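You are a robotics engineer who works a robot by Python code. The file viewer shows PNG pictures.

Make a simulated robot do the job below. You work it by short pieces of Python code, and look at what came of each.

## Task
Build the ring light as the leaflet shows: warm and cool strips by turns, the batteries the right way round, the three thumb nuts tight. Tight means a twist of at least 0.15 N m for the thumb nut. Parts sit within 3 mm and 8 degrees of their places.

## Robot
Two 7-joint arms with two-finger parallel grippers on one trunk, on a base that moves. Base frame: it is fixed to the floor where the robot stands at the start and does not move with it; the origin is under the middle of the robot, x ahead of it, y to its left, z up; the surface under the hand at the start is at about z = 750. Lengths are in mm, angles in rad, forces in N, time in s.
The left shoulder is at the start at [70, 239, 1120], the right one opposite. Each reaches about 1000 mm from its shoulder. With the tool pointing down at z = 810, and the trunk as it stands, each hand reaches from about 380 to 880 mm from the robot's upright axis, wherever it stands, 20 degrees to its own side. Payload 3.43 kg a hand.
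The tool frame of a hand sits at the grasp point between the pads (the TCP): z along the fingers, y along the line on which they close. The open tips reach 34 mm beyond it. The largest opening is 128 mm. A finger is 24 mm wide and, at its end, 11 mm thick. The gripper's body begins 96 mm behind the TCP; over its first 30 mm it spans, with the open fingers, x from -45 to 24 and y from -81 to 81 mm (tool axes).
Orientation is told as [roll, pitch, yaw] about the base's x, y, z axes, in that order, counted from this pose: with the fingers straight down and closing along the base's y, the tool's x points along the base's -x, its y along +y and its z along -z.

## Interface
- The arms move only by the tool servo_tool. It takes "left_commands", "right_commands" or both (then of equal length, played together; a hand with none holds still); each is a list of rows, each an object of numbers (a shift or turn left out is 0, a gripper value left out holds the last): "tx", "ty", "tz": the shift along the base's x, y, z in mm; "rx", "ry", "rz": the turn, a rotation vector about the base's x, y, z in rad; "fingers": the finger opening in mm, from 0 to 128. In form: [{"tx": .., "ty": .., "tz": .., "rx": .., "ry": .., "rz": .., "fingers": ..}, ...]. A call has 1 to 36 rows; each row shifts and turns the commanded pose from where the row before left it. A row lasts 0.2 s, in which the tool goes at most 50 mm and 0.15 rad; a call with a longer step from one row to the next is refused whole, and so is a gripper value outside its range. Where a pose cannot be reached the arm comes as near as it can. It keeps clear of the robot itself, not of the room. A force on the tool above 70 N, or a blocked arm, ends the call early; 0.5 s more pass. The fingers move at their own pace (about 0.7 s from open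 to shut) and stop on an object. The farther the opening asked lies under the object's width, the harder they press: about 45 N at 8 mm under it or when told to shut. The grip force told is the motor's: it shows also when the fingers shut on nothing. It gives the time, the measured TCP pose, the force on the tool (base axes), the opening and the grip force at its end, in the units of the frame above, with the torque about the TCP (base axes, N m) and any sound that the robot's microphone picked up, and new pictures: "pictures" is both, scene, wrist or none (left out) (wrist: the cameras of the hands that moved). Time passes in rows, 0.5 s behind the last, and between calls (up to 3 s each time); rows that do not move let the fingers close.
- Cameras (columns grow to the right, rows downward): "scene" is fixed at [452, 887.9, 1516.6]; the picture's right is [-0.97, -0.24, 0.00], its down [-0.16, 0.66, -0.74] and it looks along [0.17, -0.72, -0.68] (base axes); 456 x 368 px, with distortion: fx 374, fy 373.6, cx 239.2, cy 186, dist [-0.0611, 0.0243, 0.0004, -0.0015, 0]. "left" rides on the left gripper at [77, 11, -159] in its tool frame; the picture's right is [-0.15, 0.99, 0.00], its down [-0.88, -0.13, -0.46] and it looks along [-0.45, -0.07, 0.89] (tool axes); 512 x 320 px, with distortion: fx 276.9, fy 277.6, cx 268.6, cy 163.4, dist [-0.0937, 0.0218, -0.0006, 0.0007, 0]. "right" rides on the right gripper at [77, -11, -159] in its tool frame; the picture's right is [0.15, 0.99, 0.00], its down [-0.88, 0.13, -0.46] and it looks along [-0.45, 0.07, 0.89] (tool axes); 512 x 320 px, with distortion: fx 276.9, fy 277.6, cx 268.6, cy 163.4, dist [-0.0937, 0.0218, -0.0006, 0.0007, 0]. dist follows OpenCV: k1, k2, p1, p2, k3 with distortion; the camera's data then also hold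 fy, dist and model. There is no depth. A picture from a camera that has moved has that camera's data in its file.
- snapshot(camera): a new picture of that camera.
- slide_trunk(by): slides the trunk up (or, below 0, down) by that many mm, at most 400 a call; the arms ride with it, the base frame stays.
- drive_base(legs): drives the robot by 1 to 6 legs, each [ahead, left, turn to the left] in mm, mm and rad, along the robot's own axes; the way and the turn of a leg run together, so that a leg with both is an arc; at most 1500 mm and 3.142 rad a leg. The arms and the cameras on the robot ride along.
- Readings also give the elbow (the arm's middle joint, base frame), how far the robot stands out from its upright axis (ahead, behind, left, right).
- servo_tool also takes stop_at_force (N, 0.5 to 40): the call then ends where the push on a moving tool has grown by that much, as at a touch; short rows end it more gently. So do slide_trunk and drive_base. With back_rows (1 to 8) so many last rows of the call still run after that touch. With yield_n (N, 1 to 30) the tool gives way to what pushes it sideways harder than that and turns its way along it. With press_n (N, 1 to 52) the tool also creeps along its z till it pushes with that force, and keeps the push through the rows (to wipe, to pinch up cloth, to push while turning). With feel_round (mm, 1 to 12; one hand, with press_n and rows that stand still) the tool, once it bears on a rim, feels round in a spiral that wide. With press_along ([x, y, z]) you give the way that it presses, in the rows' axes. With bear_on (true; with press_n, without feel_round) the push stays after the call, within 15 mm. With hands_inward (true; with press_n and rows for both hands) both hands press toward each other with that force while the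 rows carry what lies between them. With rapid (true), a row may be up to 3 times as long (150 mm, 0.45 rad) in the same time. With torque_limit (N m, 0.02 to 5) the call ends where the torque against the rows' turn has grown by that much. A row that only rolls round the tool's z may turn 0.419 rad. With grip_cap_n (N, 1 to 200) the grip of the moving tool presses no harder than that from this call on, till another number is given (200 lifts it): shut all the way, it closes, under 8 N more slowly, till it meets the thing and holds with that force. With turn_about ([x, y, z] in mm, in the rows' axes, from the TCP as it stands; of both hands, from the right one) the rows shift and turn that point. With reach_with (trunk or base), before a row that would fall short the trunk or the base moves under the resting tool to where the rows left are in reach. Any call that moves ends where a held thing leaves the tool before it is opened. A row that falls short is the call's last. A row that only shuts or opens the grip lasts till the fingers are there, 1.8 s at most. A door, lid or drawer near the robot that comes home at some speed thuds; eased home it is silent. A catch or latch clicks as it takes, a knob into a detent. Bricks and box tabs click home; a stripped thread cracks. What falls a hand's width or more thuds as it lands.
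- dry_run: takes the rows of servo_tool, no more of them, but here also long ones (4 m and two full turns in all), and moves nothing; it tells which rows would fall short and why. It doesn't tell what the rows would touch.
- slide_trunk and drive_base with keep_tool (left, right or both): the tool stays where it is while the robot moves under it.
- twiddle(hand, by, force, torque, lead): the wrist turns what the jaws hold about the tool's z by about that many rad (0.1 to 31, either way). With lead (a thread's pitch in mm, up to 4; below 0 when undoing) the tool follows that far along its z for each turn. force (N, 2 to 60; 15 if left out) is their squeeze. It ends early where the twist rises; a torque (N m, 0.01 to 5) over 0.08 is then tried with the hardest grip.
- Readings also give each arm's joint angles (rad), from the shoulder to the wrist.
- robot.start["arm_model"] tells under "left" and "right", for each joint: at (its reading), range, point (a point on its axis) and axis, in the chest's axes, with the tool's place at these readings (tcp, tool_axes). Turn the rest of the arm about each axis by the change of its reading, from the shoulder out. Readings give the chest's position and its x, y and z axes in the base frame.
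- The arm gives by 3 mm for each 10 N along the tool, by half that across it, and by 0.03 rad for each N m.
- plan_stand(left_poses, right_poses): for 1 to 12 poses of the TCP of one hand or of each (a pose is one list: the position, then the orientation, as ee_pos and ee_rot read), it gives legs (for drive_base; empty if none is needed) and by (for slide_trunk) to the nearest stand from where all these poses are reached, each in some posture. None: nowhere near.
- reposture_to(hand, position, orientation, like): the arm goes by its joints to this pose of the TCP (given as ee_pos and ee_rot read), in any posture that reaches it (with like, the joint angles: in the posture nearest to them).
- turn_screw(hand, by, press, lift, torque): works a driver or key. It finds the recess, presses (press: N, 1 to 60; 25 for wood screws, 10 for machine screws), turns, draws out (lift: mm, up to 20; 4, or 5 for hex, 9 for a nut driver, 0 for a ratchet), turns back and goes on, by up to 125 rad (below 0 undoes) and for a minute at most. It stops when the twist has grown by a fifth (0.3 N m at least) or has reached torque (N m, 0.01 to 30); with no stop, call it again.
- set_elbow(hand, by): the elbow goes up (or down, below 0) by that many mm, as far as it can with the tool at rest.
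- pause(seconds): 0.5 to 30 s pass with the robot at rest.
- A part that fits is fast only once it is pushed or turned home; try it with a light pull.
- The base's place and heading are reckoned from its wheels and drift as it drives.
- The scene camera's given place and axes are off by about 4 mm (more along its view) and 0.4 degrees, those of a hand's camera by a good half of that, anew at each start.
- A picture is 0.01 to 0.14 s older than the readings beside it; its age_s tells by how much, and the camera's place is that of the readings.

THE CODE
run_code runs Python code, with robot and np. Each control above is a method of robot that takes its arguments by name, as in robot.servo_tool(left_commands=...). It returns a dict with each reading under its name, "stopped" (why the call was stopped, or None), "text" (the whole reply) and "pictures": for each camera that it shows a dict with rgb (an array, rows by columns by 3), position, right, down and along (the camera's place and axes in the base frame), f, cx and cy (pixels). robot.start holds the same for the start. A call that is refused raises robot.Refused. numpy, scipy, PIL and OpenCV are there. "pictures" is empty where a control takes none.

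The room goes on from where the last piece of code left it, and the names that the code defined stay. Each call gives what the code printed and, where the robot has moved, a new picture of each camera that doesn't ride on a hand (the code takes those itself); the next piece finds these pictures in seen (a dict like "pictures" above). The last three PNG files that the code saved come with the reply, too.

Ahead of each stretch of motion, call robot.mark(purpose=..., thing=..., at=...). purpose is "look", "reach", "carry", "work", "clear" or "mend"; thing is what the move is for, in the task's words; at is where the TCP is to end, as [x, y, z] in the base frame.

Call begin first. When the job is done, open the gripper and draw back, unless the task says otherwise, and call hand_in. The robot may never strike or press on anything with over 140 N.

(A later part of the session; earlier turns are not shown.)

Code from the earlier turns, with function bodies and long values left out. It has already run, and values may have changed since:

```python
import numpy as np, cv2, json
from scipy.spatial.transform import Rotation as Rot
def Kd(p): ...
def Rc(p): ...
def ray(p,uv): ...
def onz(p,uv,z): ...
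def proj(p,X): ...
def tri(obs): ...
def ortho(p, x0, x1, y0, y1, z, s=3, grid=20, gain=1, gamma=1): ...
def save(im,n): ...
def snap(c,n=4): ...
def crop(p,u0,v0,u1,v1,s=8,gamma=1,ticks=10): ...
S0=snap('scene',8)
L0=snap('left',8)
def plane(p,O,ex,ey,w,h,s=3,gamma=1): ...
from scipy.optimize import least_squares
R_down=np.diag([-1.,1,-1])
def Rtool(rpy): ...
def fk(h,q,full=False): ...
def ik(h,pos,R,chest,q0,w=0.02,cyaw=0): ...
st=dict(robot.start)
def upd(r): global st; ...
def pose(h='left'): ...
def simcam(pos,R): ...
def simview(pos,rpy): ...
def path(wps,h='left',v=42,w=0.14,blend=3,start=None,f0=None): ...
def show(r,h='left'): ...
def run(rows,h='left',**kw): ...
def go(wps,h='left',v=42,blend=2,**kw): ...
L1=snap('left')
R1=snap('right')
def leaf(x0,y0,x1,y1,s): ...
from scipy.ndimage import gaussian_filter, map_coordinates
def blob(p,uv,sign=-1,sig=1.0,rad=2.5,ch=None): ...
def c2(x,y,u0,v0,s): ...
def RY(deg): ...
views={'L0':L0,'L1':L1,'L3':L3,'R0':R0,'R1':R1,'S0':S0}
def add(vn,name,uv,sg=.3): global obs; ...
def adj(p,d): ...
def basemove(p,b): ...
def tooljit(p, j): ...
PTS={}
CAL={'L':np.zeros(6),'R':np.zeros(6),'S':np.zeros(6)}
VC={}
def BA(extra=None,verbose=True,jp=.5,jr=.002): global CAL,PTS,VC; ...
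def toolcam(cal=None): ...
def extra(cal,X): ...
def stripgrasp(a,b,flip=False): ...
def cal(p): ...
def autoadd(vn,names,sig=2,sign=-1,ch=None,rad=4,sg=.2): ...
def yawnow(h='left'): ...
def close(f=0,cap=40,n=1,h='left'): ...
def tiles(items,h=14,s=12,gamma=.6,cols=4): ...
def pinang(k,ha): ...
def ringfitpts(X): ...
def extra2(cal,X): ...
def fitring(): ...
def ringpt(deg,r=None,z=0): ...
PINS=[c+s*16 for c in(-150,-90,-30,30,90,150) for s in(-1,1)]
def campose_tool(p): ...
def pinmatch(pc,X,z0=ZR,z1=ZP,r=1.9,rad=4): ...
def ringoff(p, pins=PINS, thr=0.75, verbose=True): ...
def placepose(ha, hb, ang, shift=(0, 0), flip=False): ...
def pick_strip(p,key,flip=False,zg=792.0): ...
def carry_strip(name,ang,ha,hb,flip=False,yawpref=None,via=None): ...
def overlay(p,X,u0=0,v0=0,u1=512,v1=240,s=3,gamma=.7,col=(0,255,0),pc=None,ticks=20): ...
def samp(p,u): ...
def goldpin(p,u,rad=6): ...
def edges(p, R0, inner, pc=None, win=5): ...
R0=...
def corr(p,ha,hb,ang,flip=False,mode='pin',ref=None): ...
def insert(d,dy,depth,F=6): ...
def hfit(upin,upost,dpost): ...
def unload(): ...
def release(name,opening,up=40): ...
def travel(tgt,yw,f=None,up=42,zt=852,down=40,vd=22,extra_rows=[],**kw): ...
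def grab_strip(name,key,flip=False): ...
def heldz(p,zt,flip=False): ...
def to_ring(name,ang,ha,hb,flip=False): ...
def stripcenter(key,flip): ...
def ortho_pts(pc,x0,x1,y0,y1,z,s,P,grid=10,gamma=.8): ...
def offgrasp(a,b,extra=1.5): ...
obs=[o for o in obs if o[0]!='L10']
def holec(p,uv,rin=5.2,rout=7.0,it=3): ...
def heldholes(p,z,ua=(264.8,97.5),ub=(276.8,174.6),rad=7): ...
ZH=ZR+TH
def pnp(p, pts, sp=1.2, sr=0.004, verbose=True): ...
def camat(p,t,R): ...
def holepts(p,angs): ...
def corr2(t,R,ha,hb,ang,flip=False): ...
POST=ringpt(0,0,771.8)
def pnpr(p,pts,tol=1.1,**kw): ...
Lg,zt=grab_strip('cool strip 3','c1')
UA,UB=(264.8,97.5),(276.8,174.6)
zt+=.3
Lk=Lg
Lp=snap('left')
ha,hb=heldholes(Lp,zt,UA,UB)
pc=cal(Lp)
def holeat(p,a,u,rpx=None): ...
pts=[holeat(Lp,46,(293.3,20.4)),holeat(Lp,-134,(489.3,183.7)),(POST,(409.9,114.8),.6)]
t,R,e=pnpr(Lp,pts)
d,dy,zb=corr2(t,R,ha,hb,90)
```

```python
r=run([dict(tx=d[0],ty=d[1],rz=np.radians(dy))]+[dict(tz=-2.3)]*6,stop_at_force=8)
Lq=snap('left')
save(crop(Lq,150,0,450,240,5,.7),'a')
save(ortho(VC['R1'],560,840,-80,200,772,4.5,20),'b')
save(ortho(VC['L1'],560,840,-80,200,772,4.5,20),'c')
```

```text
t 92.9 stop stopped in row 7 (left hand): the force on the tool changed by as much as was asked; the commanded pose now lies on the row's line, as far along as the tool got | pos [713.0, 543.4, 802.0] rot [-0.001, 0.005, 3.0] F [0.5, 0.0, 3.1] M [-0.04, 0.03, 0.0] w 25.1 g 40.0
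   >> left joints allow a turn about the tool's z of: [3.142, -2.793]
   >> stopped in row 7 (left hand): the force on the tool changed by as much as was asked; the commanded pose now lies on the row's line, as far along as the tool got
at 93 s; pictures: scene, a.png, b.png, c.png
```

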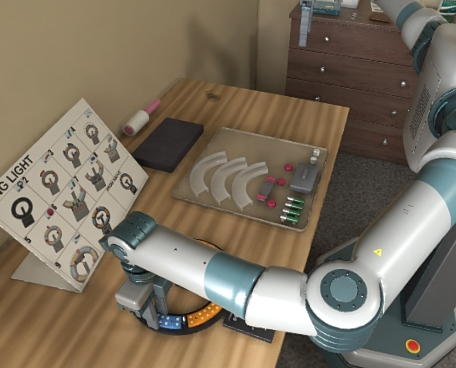

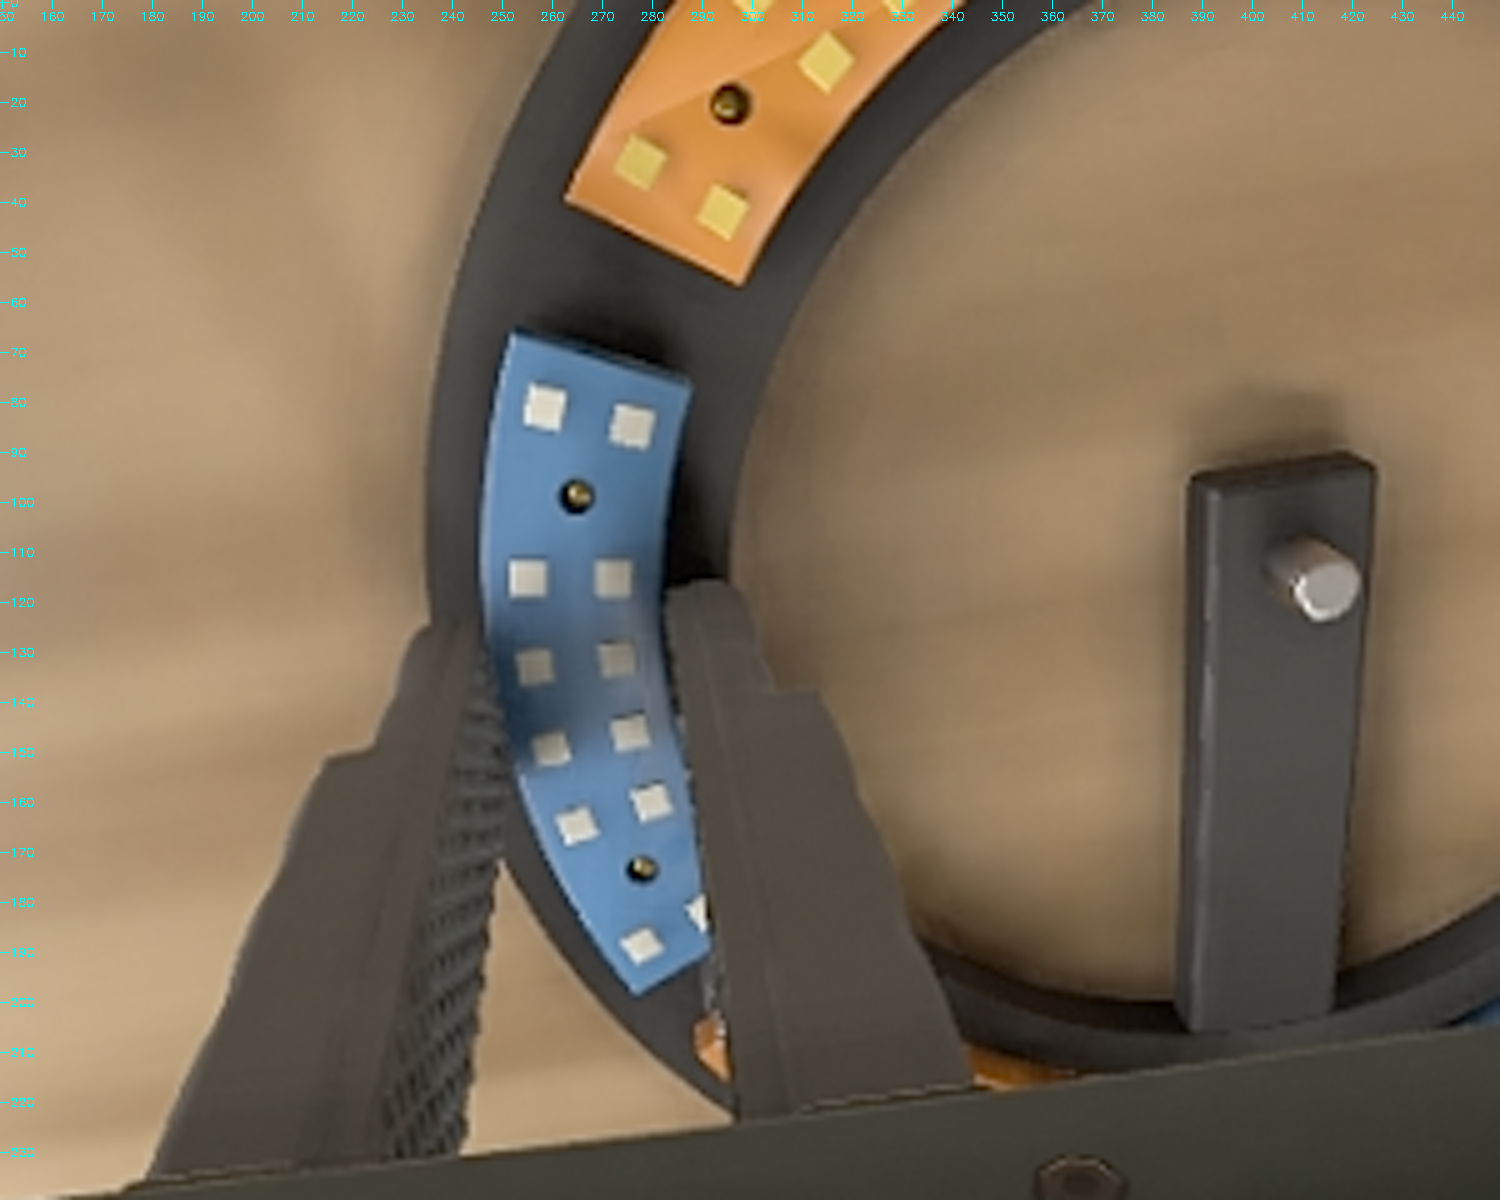

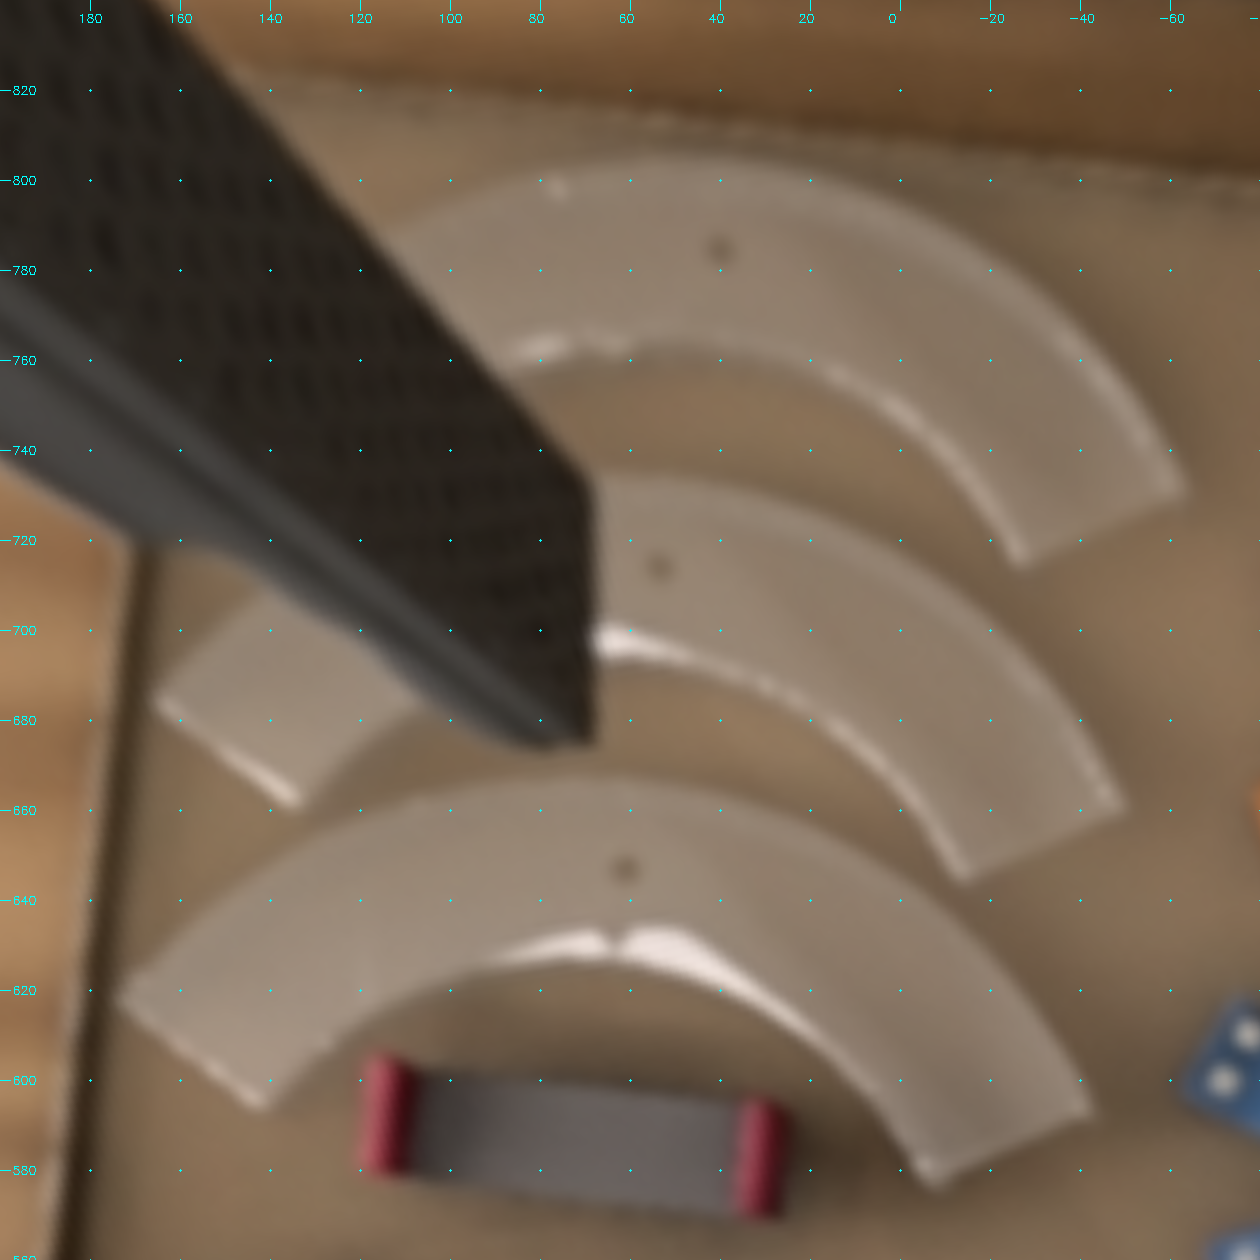

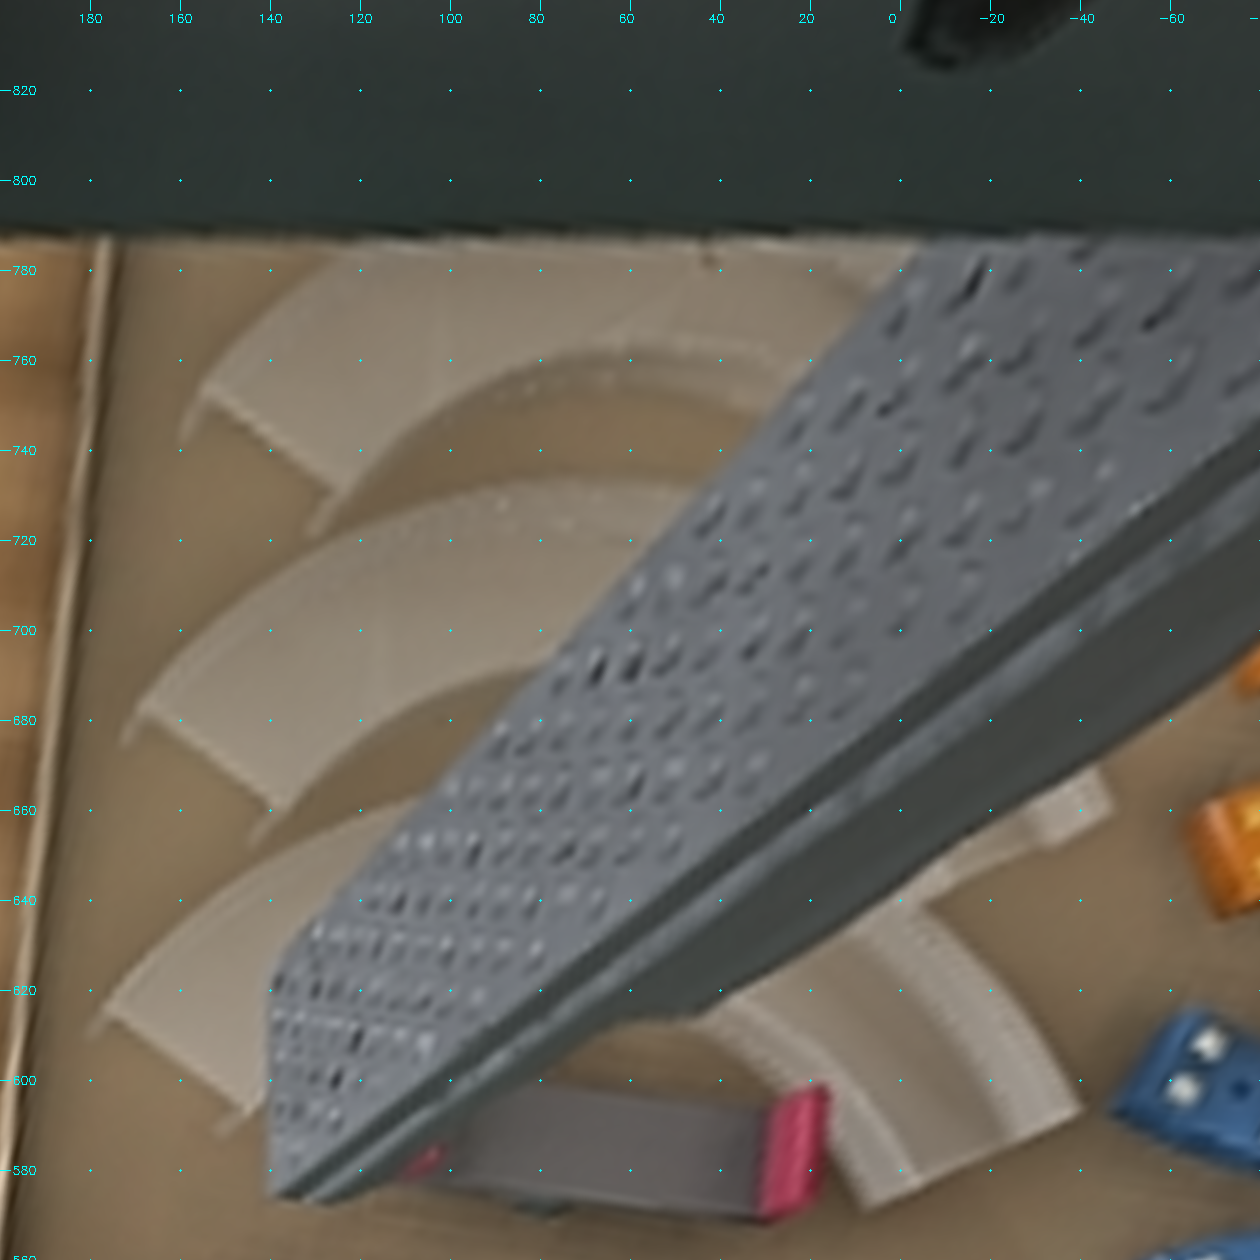

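```python
release('cool strip 3',38)
robot.mark(purpose='reach',thing='diffuser 1',at=[647,62,795])
travel([646.5,61.5,814],263.5,f=53,down=25)
Ld1=snap('left',8); views['L13']=Ld1; print(st['left_joint angles'])
save(crop(Ld1,0,0,512,240,3,1.2,ticks=20),'a')
save(ortho(cal(Ld1),540,820,-80,200,770.5,4.5,10,gamma=1.2),'b')
```

```text
t 93.5 stop None | pos [712.9, 543.4, 801.9] rot [-0.011, -0.002, 3.002] F [1.2, -0.5, -0.4] M [0.05, -0.01, -0.01] w 38.4 g 0.1
   >> left joints allow a turn about the tool's z of: [3.142, -2.793]
t 98.1 stop None | pos [647.1, 60.9, 814.4] rot [0.001, 0.008, -1.691] F [0.1, 0.4, 0.6] M [-0.02, 0.0, -0.02] w 53.1 g 0.1
   >> left joints allow a turn about the tool's z of: [5.76, -0.175]
[1.243, 0.41, -1.321, 1.822, -1.845, 1.754, 2.805]
at 98 s; pictures: scene, a.png, b.png
```

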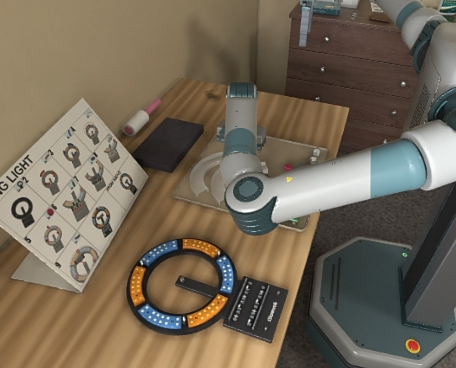

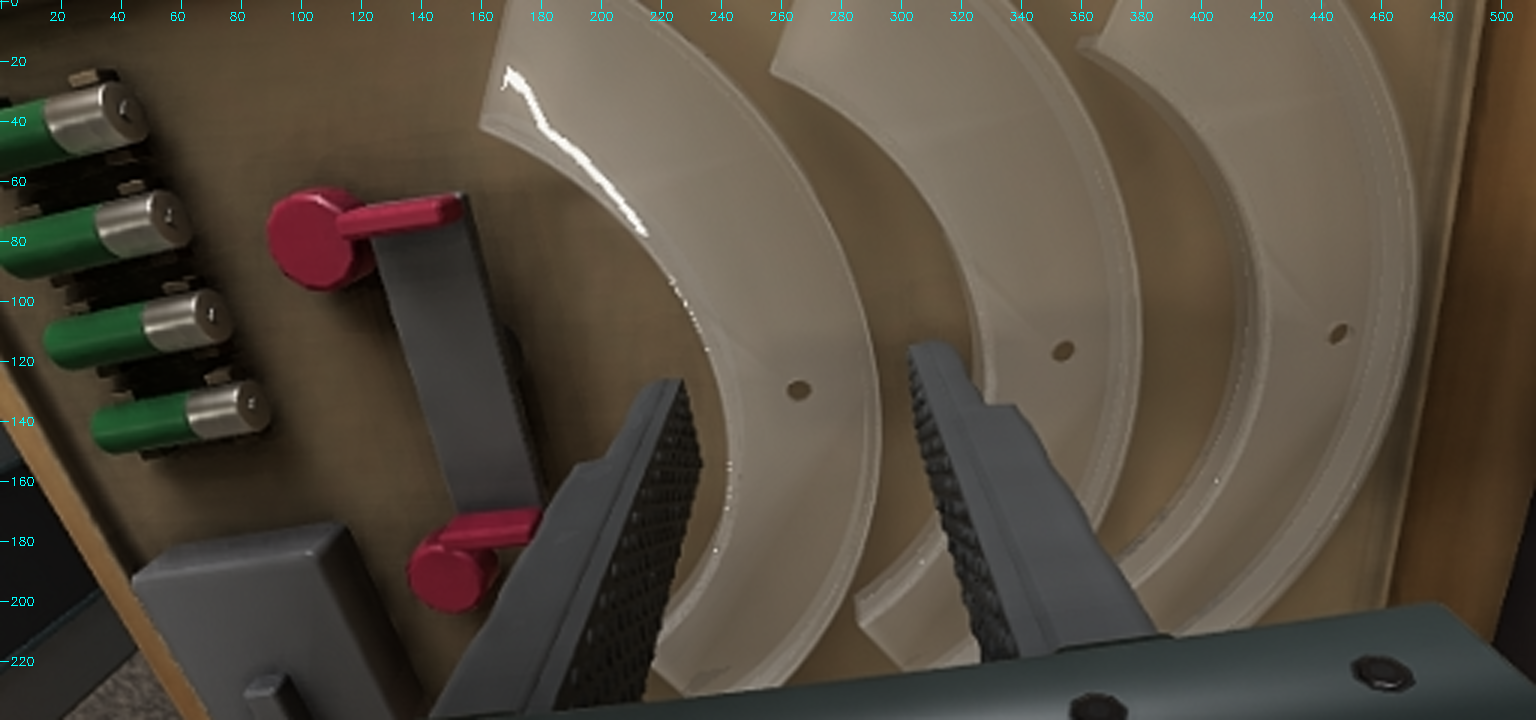

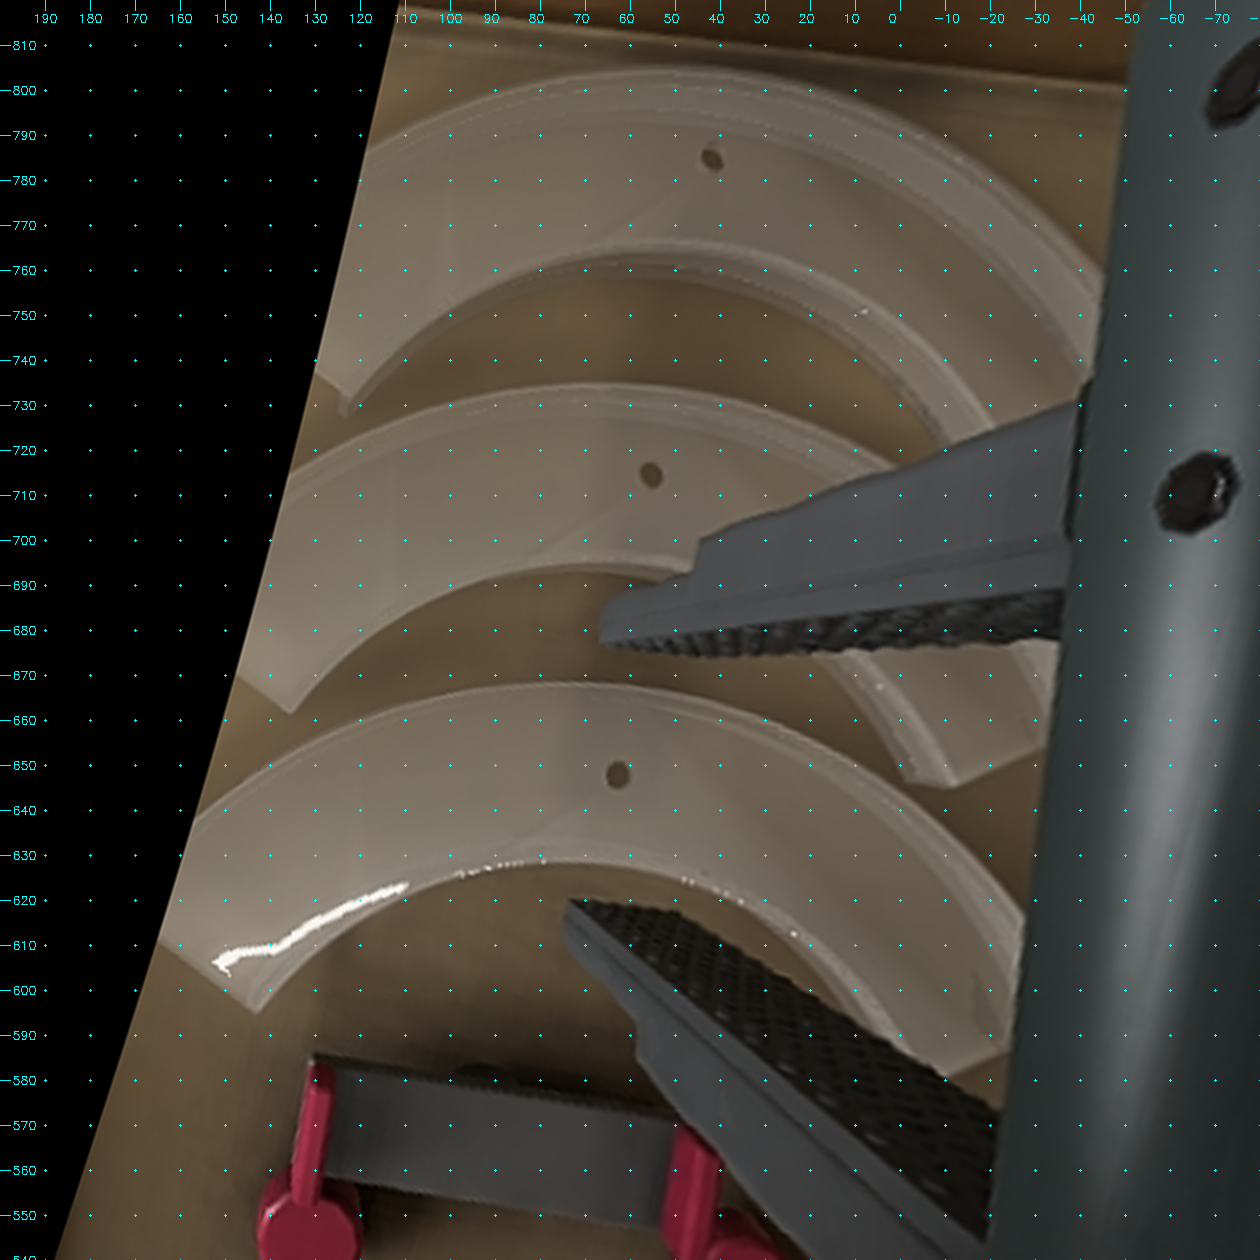

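```python
S1=snap('scene',8)
save(np.hstack([crop(S0,235,155,315,230,9),crop(S1,235,155,315,230,9)]),'a')
save(np.hstack([crop(Ld1,80,50,200,215,6,.7),crop(R1,335,40,455,205,6,.8)]),'b')
save(np.hstack([crop(L1,100,125,180,175,9,.7),crop(R0,325,105,405,155,9,.8)]),'c')
```

```text
Traceback (most recent call last):
  File "code51", line 5, in <module>
    save(np.hstack([crop(L1,100,125,180,175,9,.7),crop(R0,325,105,405,155,9,.8)]),'c')
                                                  ~~~~^^^^^^^^^^^^^^^^^^^^^^^^^
  File "code2", line 49, in crop
    im=np.asarray(p['rgb'],np.float32)[v0:v1,u0:u1]
                  ~^^^^^^^
TypeError: 'float' object is not subscriptable
at 98 s; pictures: a.png, b.png
```

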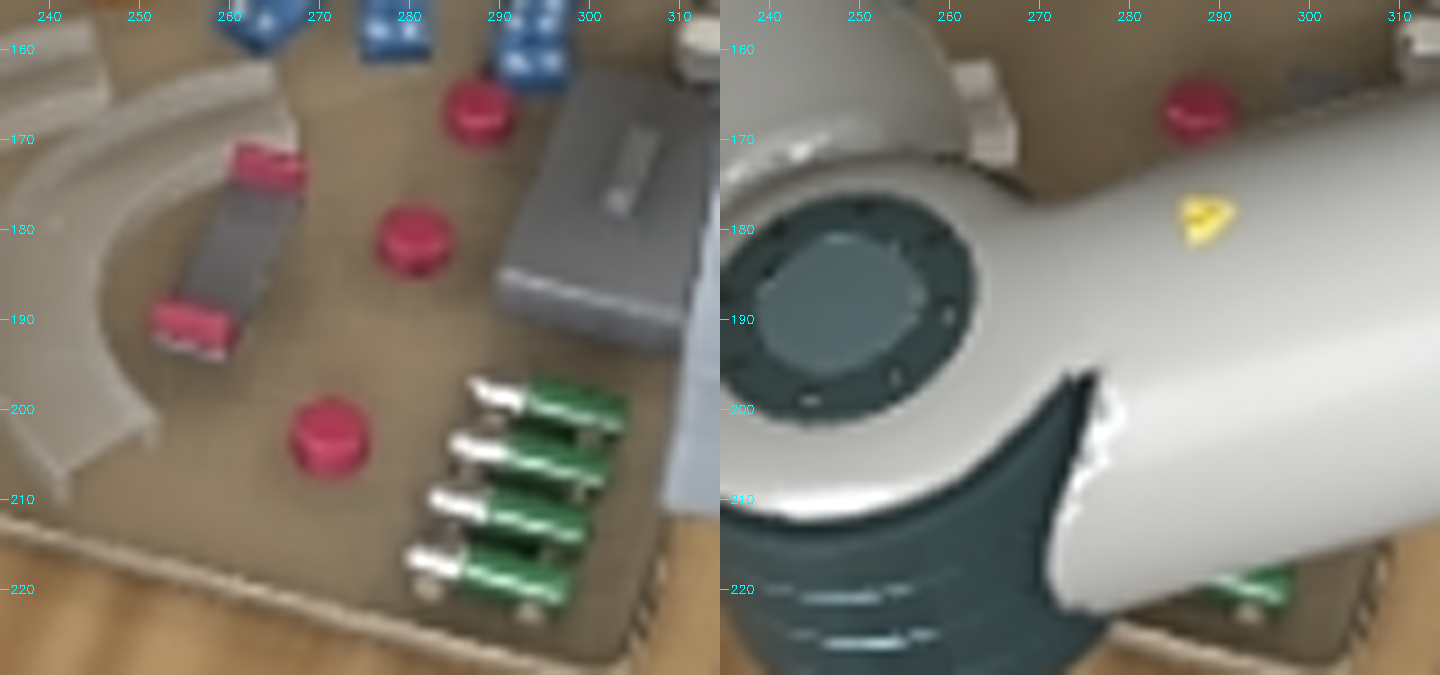

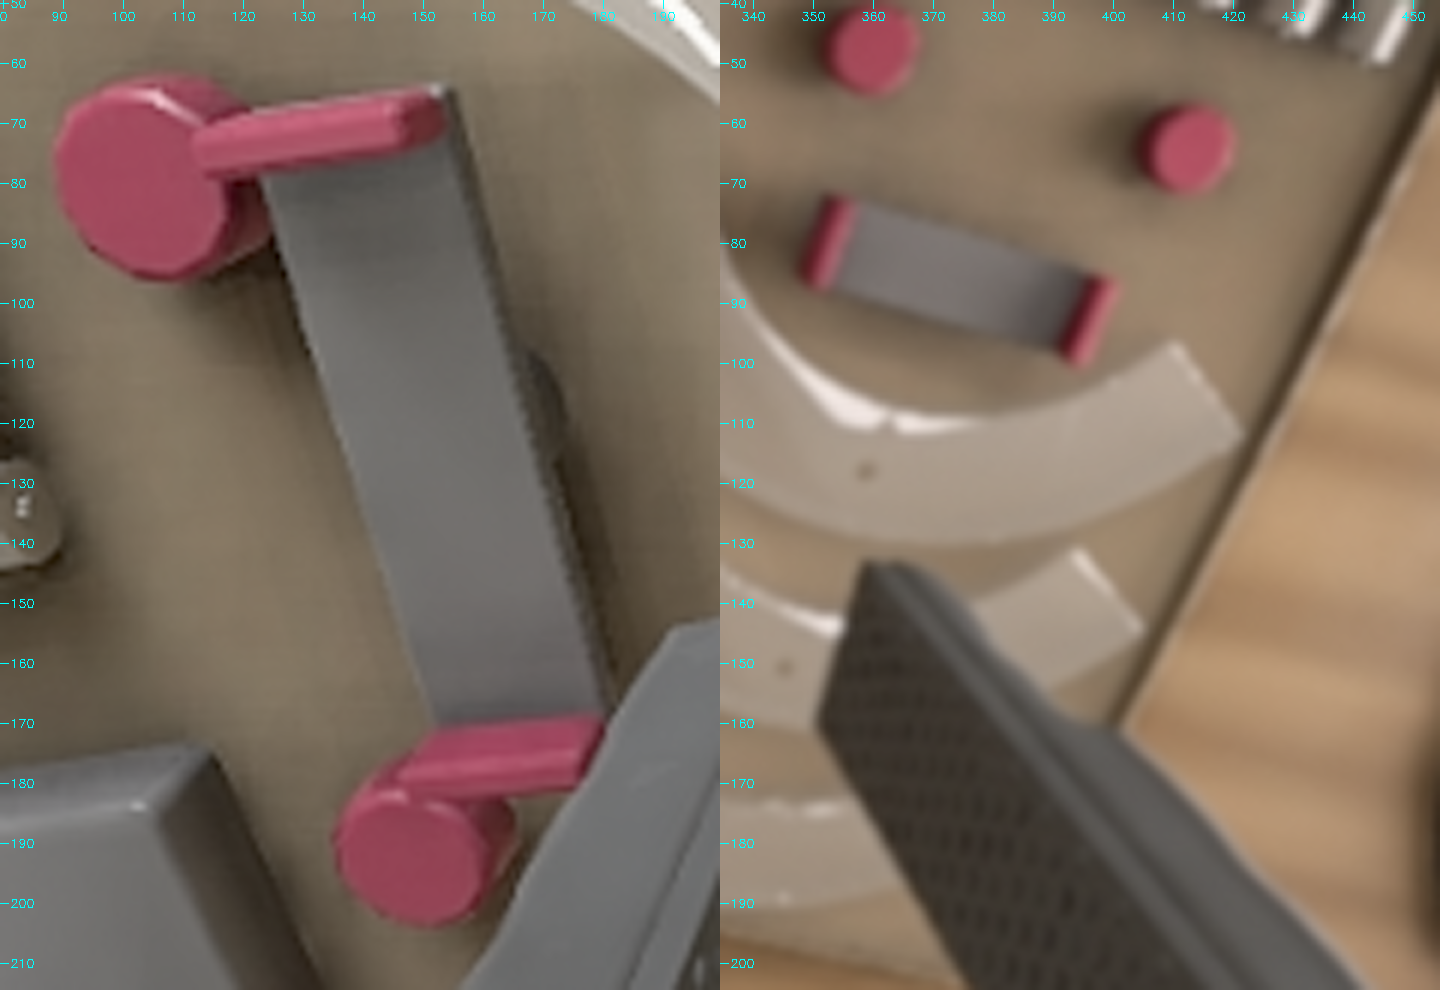

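```python
R0=views['R0']
print('jaw old',tri([(VC['S0'],(256.0,189.3)),(VC['R1'],(397.5,93)),(VC['L0'],(176,190))]))
print('jaw2 old',tri([(VC['S0'],(264.5,171.8)),(VC['R1'],(352.0,80)),(VC['L1'],(113.5,149.5))]))
for k,u in {'d1':(265.7,129.8),'d2':(353.8,116.6),'d3':(445.6,110.6)}.items(): add('L13',k,blob(Ld1,u,sig=2.3,rad=2),.3)
for k,u in {'d1':(358.8,117.7),'d2':(345.2,150.7),'d3':(329.7,181.0)}.items(): add('R1',k,blob(R1,u,sig=1.4,rad=2),.4)
add('L0','d1',blob(L0,(163,215),sig=1,rad=2),.4)
add('L13','nut1',(103.3,80.3),.6);add('L13','nut2',(147.8,192.7),.6)
BA(extra2,False,jp=.5,jr=.003); print(CAL['L'].round(4)); RG=fitring()
for k in('d1','d2','d3','nut1','nut2','nut3'): print(k,PTS[k].round(1),[(o[0],(proj(VC[o[0]],PTS[k])-o[2]).round(1)) for o in obs if o[1]==k])
for z in(780,785,790): print(z,onz(VC['L13'],(129,74),z),onz(VC['L13'],(161,177),z))
save(crop(Ld1,440,0,512,200,6,.8),'a')
```

```text
jaw old (array([589.33143787, 110.68136965, 784.40853069]), [[0.2, 0.5], [0.1, -0.0], [-0.5, 0.8]])
jaw2 old (array([580.99360421,  26.75072989, 783.706288  ]), [[0.1, 0.4], [0.1, 0.1], [-0.6, 0.5]])
[ 1.4067  1.351   3.5541 -0.0004 -0.0009  0.0023]
ring [698.52 436.91  -0.12 107.59 768.33] -7.11 chord 59.31325988282282
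d1 [647.6  62.2 768.9] [('L13', array([-0.,  0.])), ('R1', array([-0.1,  0.3])), ('L0', array([ 0.1, -0.1]))]
d2 [715.3  54.2 767.9] [('L13', array([-0., -0.])), ('R1', array([-0.,  0.]))]
d3 [785.9  40.9 768.8] [('L13', array([ 0., -0.])), ('R1', array([ 0. , -0.1]))]
nut1 [540.1 131.6 763.7] [('L1', array([-0.3,  0. ])), ('R0', array([ 0.1, -0.1])), ('L13', array([ 0. , -0.1]))]
nut2 [529.2  32.1 764.1] [('L1', array([ 0., -0.])), ('L3', array([ 0.5, -0. ])), ('R0', array([-0.3,  0. ])), ('L0', array([0.2, 0.3])), ('L13', array([ 0.1, -0.1]))]
nut3 [517.7 -40.8 764.4] [('L1', array([ 0.5, -0.2])), ('L3', array([ 0.6, -0.2])), ('R0', array([-0.3, -0.1])), ('L0', array([-0.,  0.])), ('L4', array([0.1, 0.5])), ('L12', array([ 0.5, -0. ]))]
780 [569.95400179 129.95365333 780.        ] [557.32222015  50.39772775 780.        ]
785 [572.54871864 129.99265408 785.        ] [560.24900402  52.52811198 785.        ]
790 [575.14343548 130.03165482 790.        ] [563.17578789  54.6584962  790.        ]
at 98 s; pictures: a.png
```

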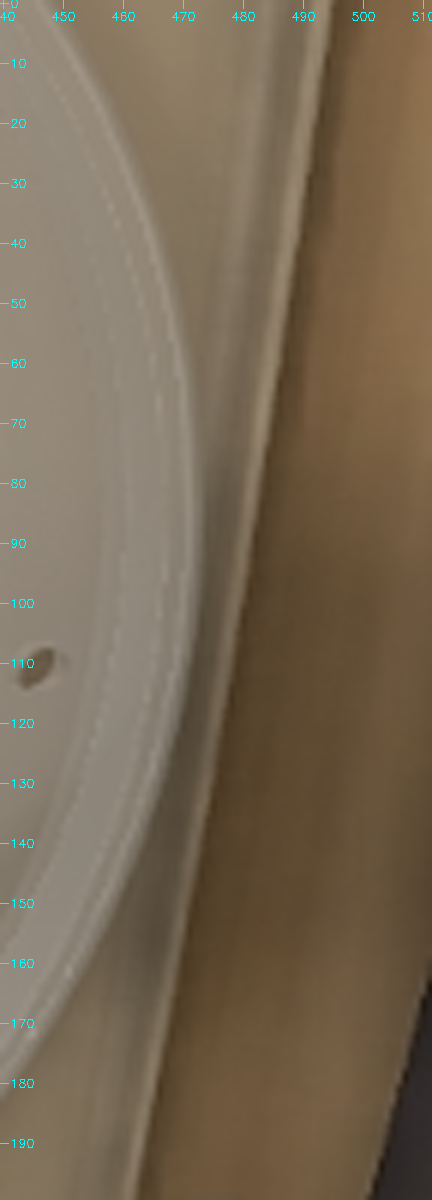

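```python
ZD=769.3
def dpick(p,u,zg=793.6,dyaw=0,inward=.4):
    pc=cal(p); X=onz(pc,u,ZD); tp,TR=campose_tool(p); d=X[:2]-[inward,0]-tp[:2]; dz=zg-(tp[2]+pose()[0][2])/2; print('pick',d.round(2),round(dz,1))
    r=run([dict(tx=d[0]*.7,ty=d[1]*.7,tz=dz*.3,rz=np.radians(dyaw)),dict(tx=d[0]*.3,ty=d[1]*.3,tz=dz*.4),dict(tz=dz*.3),dict(fingers=0.)],grip_cap_n=24)
    return r
dpick(Ld1,blob(Ld1,(265.7,129.8),sig=2.3,rad=2),dyaw=.3)
Lg=snap('left',8); zt=(campose_tool(Lg)[0][2]+pose()[0][2])/2-ZD; print(zt)
save(crop(Lg,100,0,400,240,5,1.1),'a')
```

```text
pick [-0.76  1.79] -20.2
t 100.1 stop None | pos [645.5, 64.9, 794.0] rot [-0.001, 0.005, -1.683] F [-0.4, 0.0, 0.2] M [-0.05, 0.02, 0.01] w 42.0 g 22.2
   >> left joints allow a turn about the tool's z of: [5.76, -0.349]
24.852816194537922
at 100 s; pictures: scene, a.png
```

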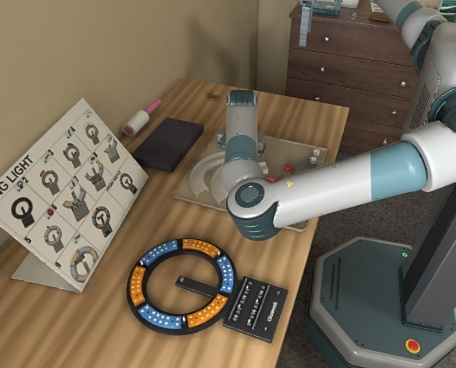

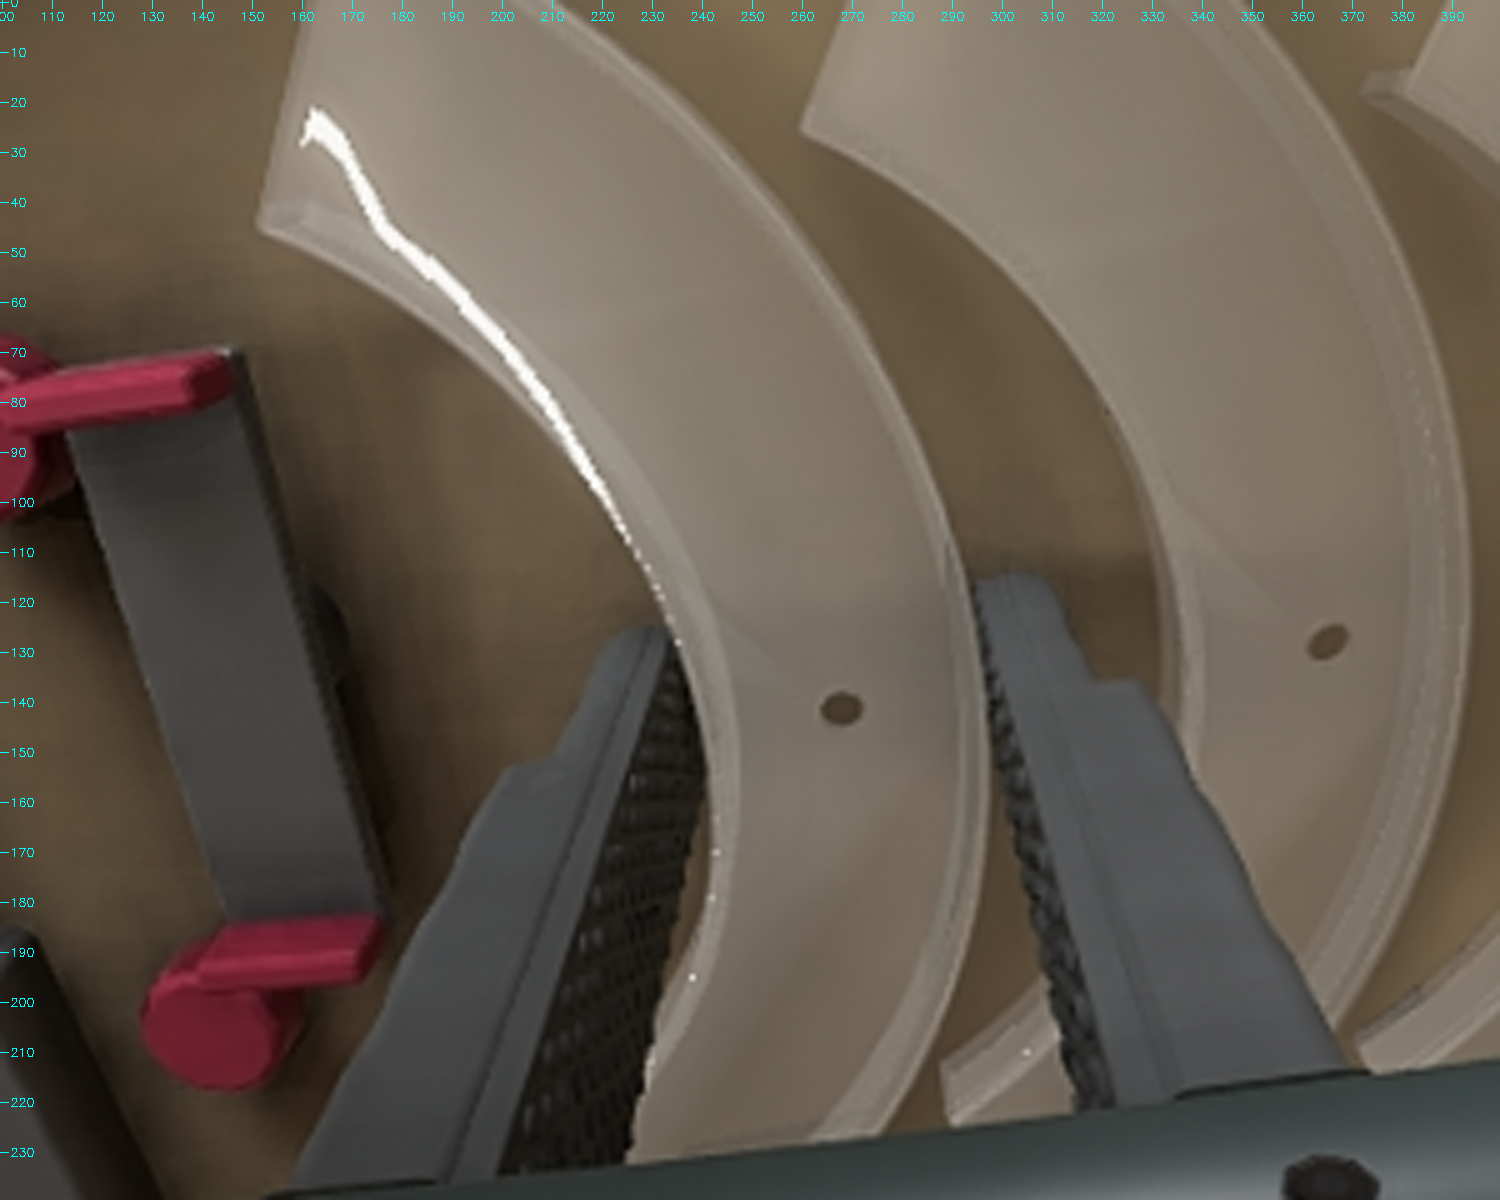

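```python
def arcfit(p,zt,uh,side,Ri=87.3,Ro=127.9,verbose=True):
    tc=toolcam(); H=onz(tc,uh,zt); th=0.0
    for it in range(3):
        n0=np.array([np.sin(th),side*np.cos(th)]); C=H[:2]-RG[3]*n0; rows=[]
        for Rr,sg in((Ri,-1),(Ro,1)):
            for a in np.radians(np.arange(14,54,2.)):
                n=np.array([np.sin(th+a),side*np.cos(th+a)]); tt=np.arange(-3,3.01,.1)
                u=proj(tc,np.c_[C+(Rr+tt)[:,None]*n,np.full(len(tt),zt)])
                if u.min()<2: continue
                L=samp(p,u[None])[0][:,2]; g=-sg*np.gradient(gaussian_filter(L,3)); i=np.argmax(g)
                if 2<i<len(tt)-3: rows.append((sg,a,tt[i]))
        rows=np.array(rows); A=np.c_[-np.sin(rows[:,1])*RG[3],rows[:,0]]
        s=least_squares(lambda x:A@x-rows[:,2],[0,0],loss='soft_l1',f_scale=.2); th+=s.x[0]
    if verbose: print('hole',H.round(2),'turn',np.degrees(th).round(2),'width+',s.x[1].round(2),'rms',np.std(s.fun).round(2),len(rows))
    return H,np.array([np.sin(th),side*np.cos(th),0])
uh=blob(Lg,(268,141.2),sig=2.5,rad=2); H,nout=arcfit(Lg,zt,uh,1)
c=onz(toolcam(),(151.2,45),zt)-H; print('corner check',c@nout,np.linalg.norm(c-(c@nout)*nout))
ZSTUD=786.8
def dpose(H,nout,ang):
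    o=(R_down@nout)[:2]; yaw=(np.degrees(RG[2])+ang-np.degrees(np.arctan2(o[1],o[0])))%360
    return ringpt(ang)[:2]-(RY(yaw)@H)[:2],yaw
pos,yw=dpose(H,nout,-120); print(pos,yw)
robot.mark(purpose='carry',thing='diffuser 1',at=[*pos,801])
travel([*pos,ZSTUD+zt+6],yw,up=55,zt=868,down=35,vd=18)
Lp=snap('left',8); pc=cal(Lp)
save(overlay(Lp,[ringpt(a,z=z) for a in PINS for z in(ZH,)]+[ringpt(a,z=786.5) for a in (0,120,-120)]+[POST]),'a')
save(crop(Lp,230,100,310,170,14,.8),'b')
```

```text
hole [-0.52  0.75 24.85] turn -0.36 width+ 0.08 rms 0.68 35
corner check -62.44470408976442 74.65695496566144
[634.46604135 351.38980678] 143.25313463094
t 104.6 stop None | pos [635.1, 350.6, 817.1] rot [0.005, -0.002, 2.505] F [-0.6, -0.3, -0.7] M [0.0, -0.01, 0.02] w 42.0 g 22.6
   >> left joints allow a turn about the tool's z of: [3.142, -2.793]
at 105 s; pictures: scene, a.png, b.png
```

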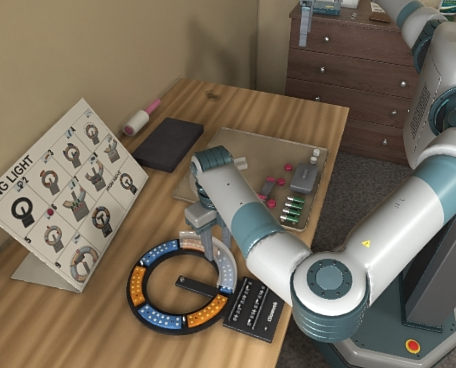

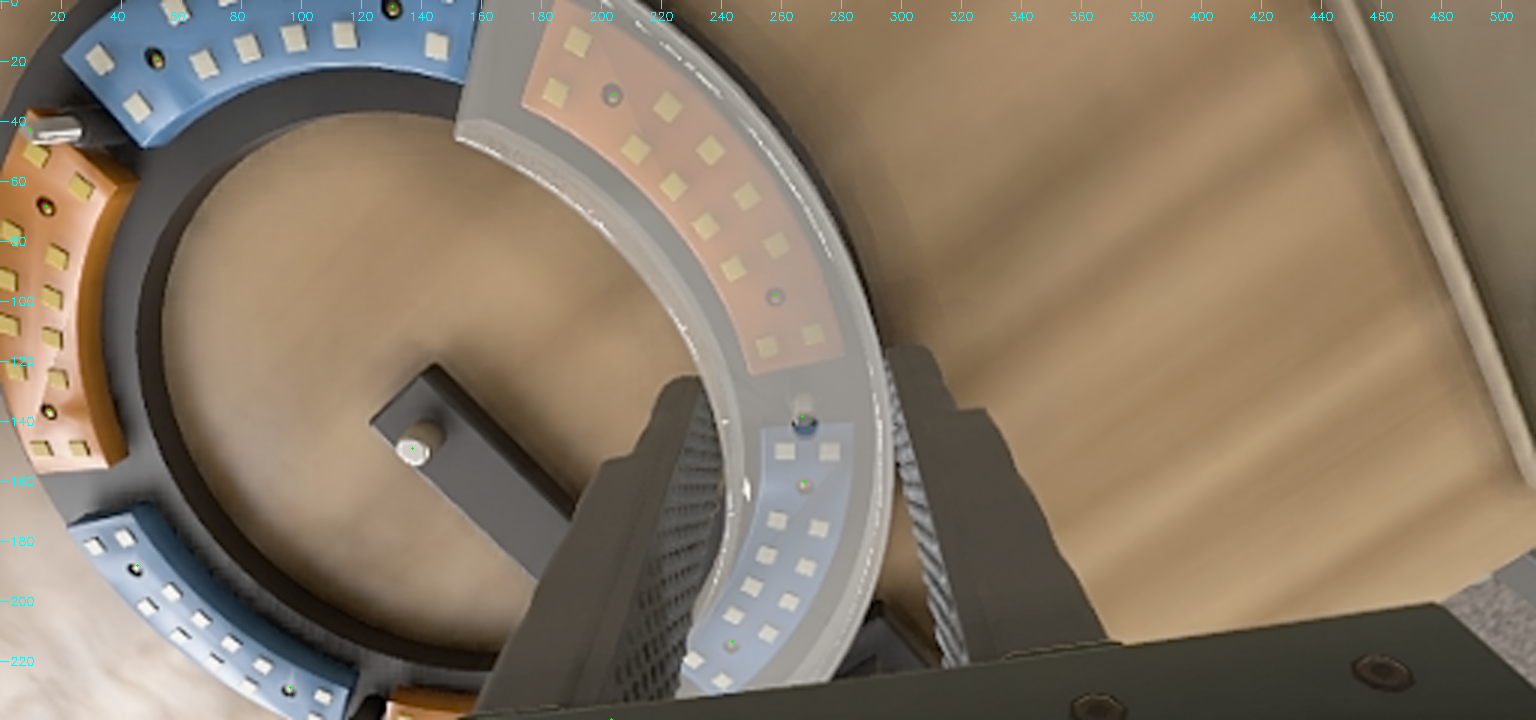

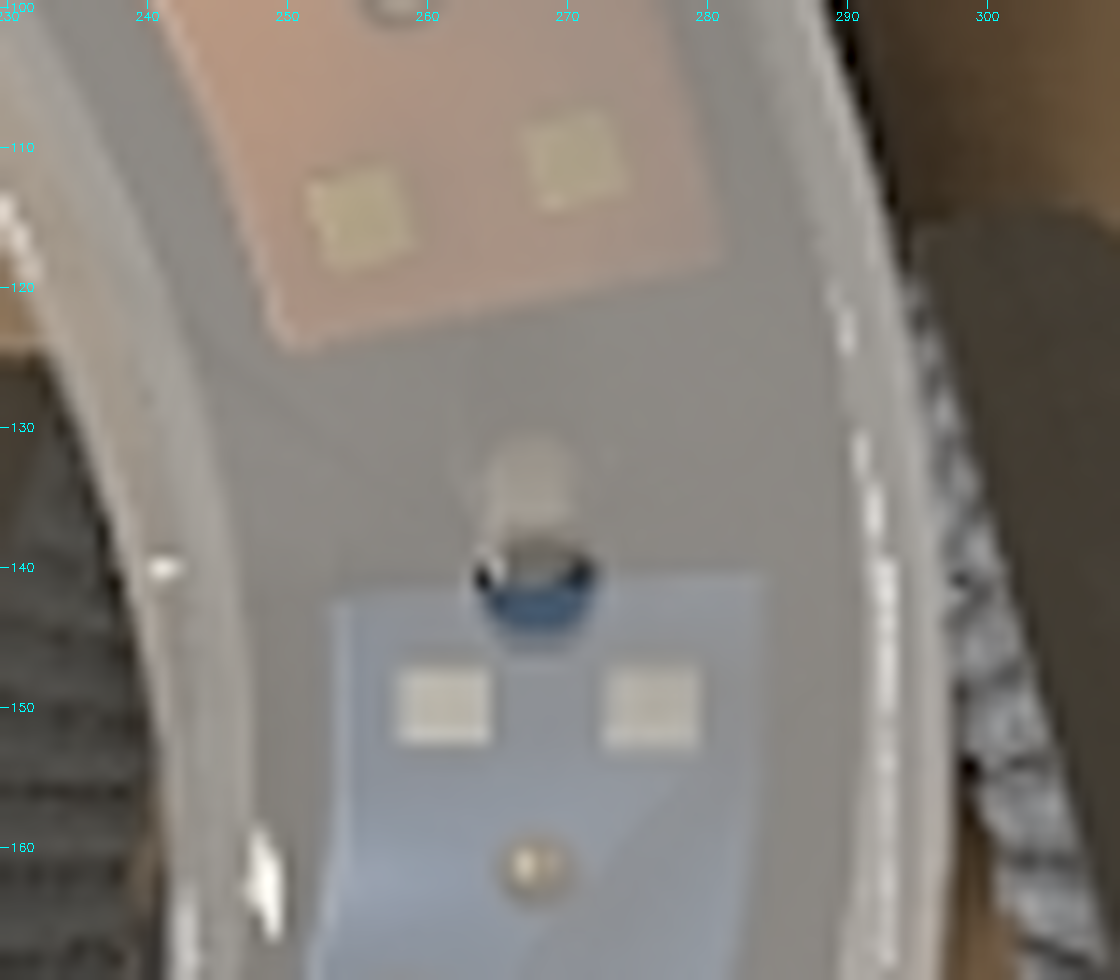

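```python
def dcorr(t,R,H,nout,ang):
    pos,yw=dpose(H,nout,ang); h=t+R@H; cy=np.degrees(Rot.from_matrix(R@R_down).as_euler('xyz')[2]); dy=(yw-cy+180)%360-180
    d=ringpt(ang)[:2]-h[:2]; print('correction',d.round(2),'yaw',round(dy,2),'hole z',h[2].round(1)); return d,dy,h[2]
def seenpts(p,angs,sig=2.2,rad=2.5):
    pc=cal(p); return [(ringpt(a,z=ZH),blob(p,proj(pc,ringpt(a,z=ZH)),sig=sig,rad=rad),.5) for a in angs]
pts=holepts(Lp,[-14,14,46,74,106])+[(ringpt(-134,z=ZH),(267.9,161.7),.35),(ringpt(-106,z=ZH),(257.7,98.4),.35),(ringpt(-74,z=ZH),(203.7,31.2),.4)]
t,R,e=pnpr(Lp,pts); d,dy,zh=dcorr(t,R,H,nout,-120)
assert e<1.2 and np.linalg.norm(d)<3
r=insert(d,dy,zh-775.8+6,8)
Lq=snap('left',8)
save(crop(Lq,100,0,400,240,5,.8),'a')
```

```text
pnp [-0.14  0.09 -1.65] [-0.0015 -0.0058 -0.0004] res [[0.2, 0.4], [-0.4, 0.5], [-0.4, 0.3], [0.0, -0.8], [-0.2, -0.5], [-0.1, -0.6], [0.4, 0.4], [-0.1, 0.0]]
correction [0.07 0.68] yaw -0.33 hole z 792.1
t 107.3 stop stopped in row 10 (left hand): the force on the tool changed by as much as was asked; the commanded pose now lies on the row's line, as far along as the tool got | pos [634.8, 351.5, 802.2] rot [0.0, 0.0, 2.496] F [-1.5, -1.9, 2.4] M [0.12, 0.09, 0.02] w 42.0 g 22.4
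   >> left joints allow a turn about the tool's z of: [3.142, -2.793]
   >> stopped in row 10 (left hand): the force on the tool changed by as much as was asked; the commanded pose now lies on the row's line, as far along as the tool got
at 107 s; pictures: scene, a.png
```

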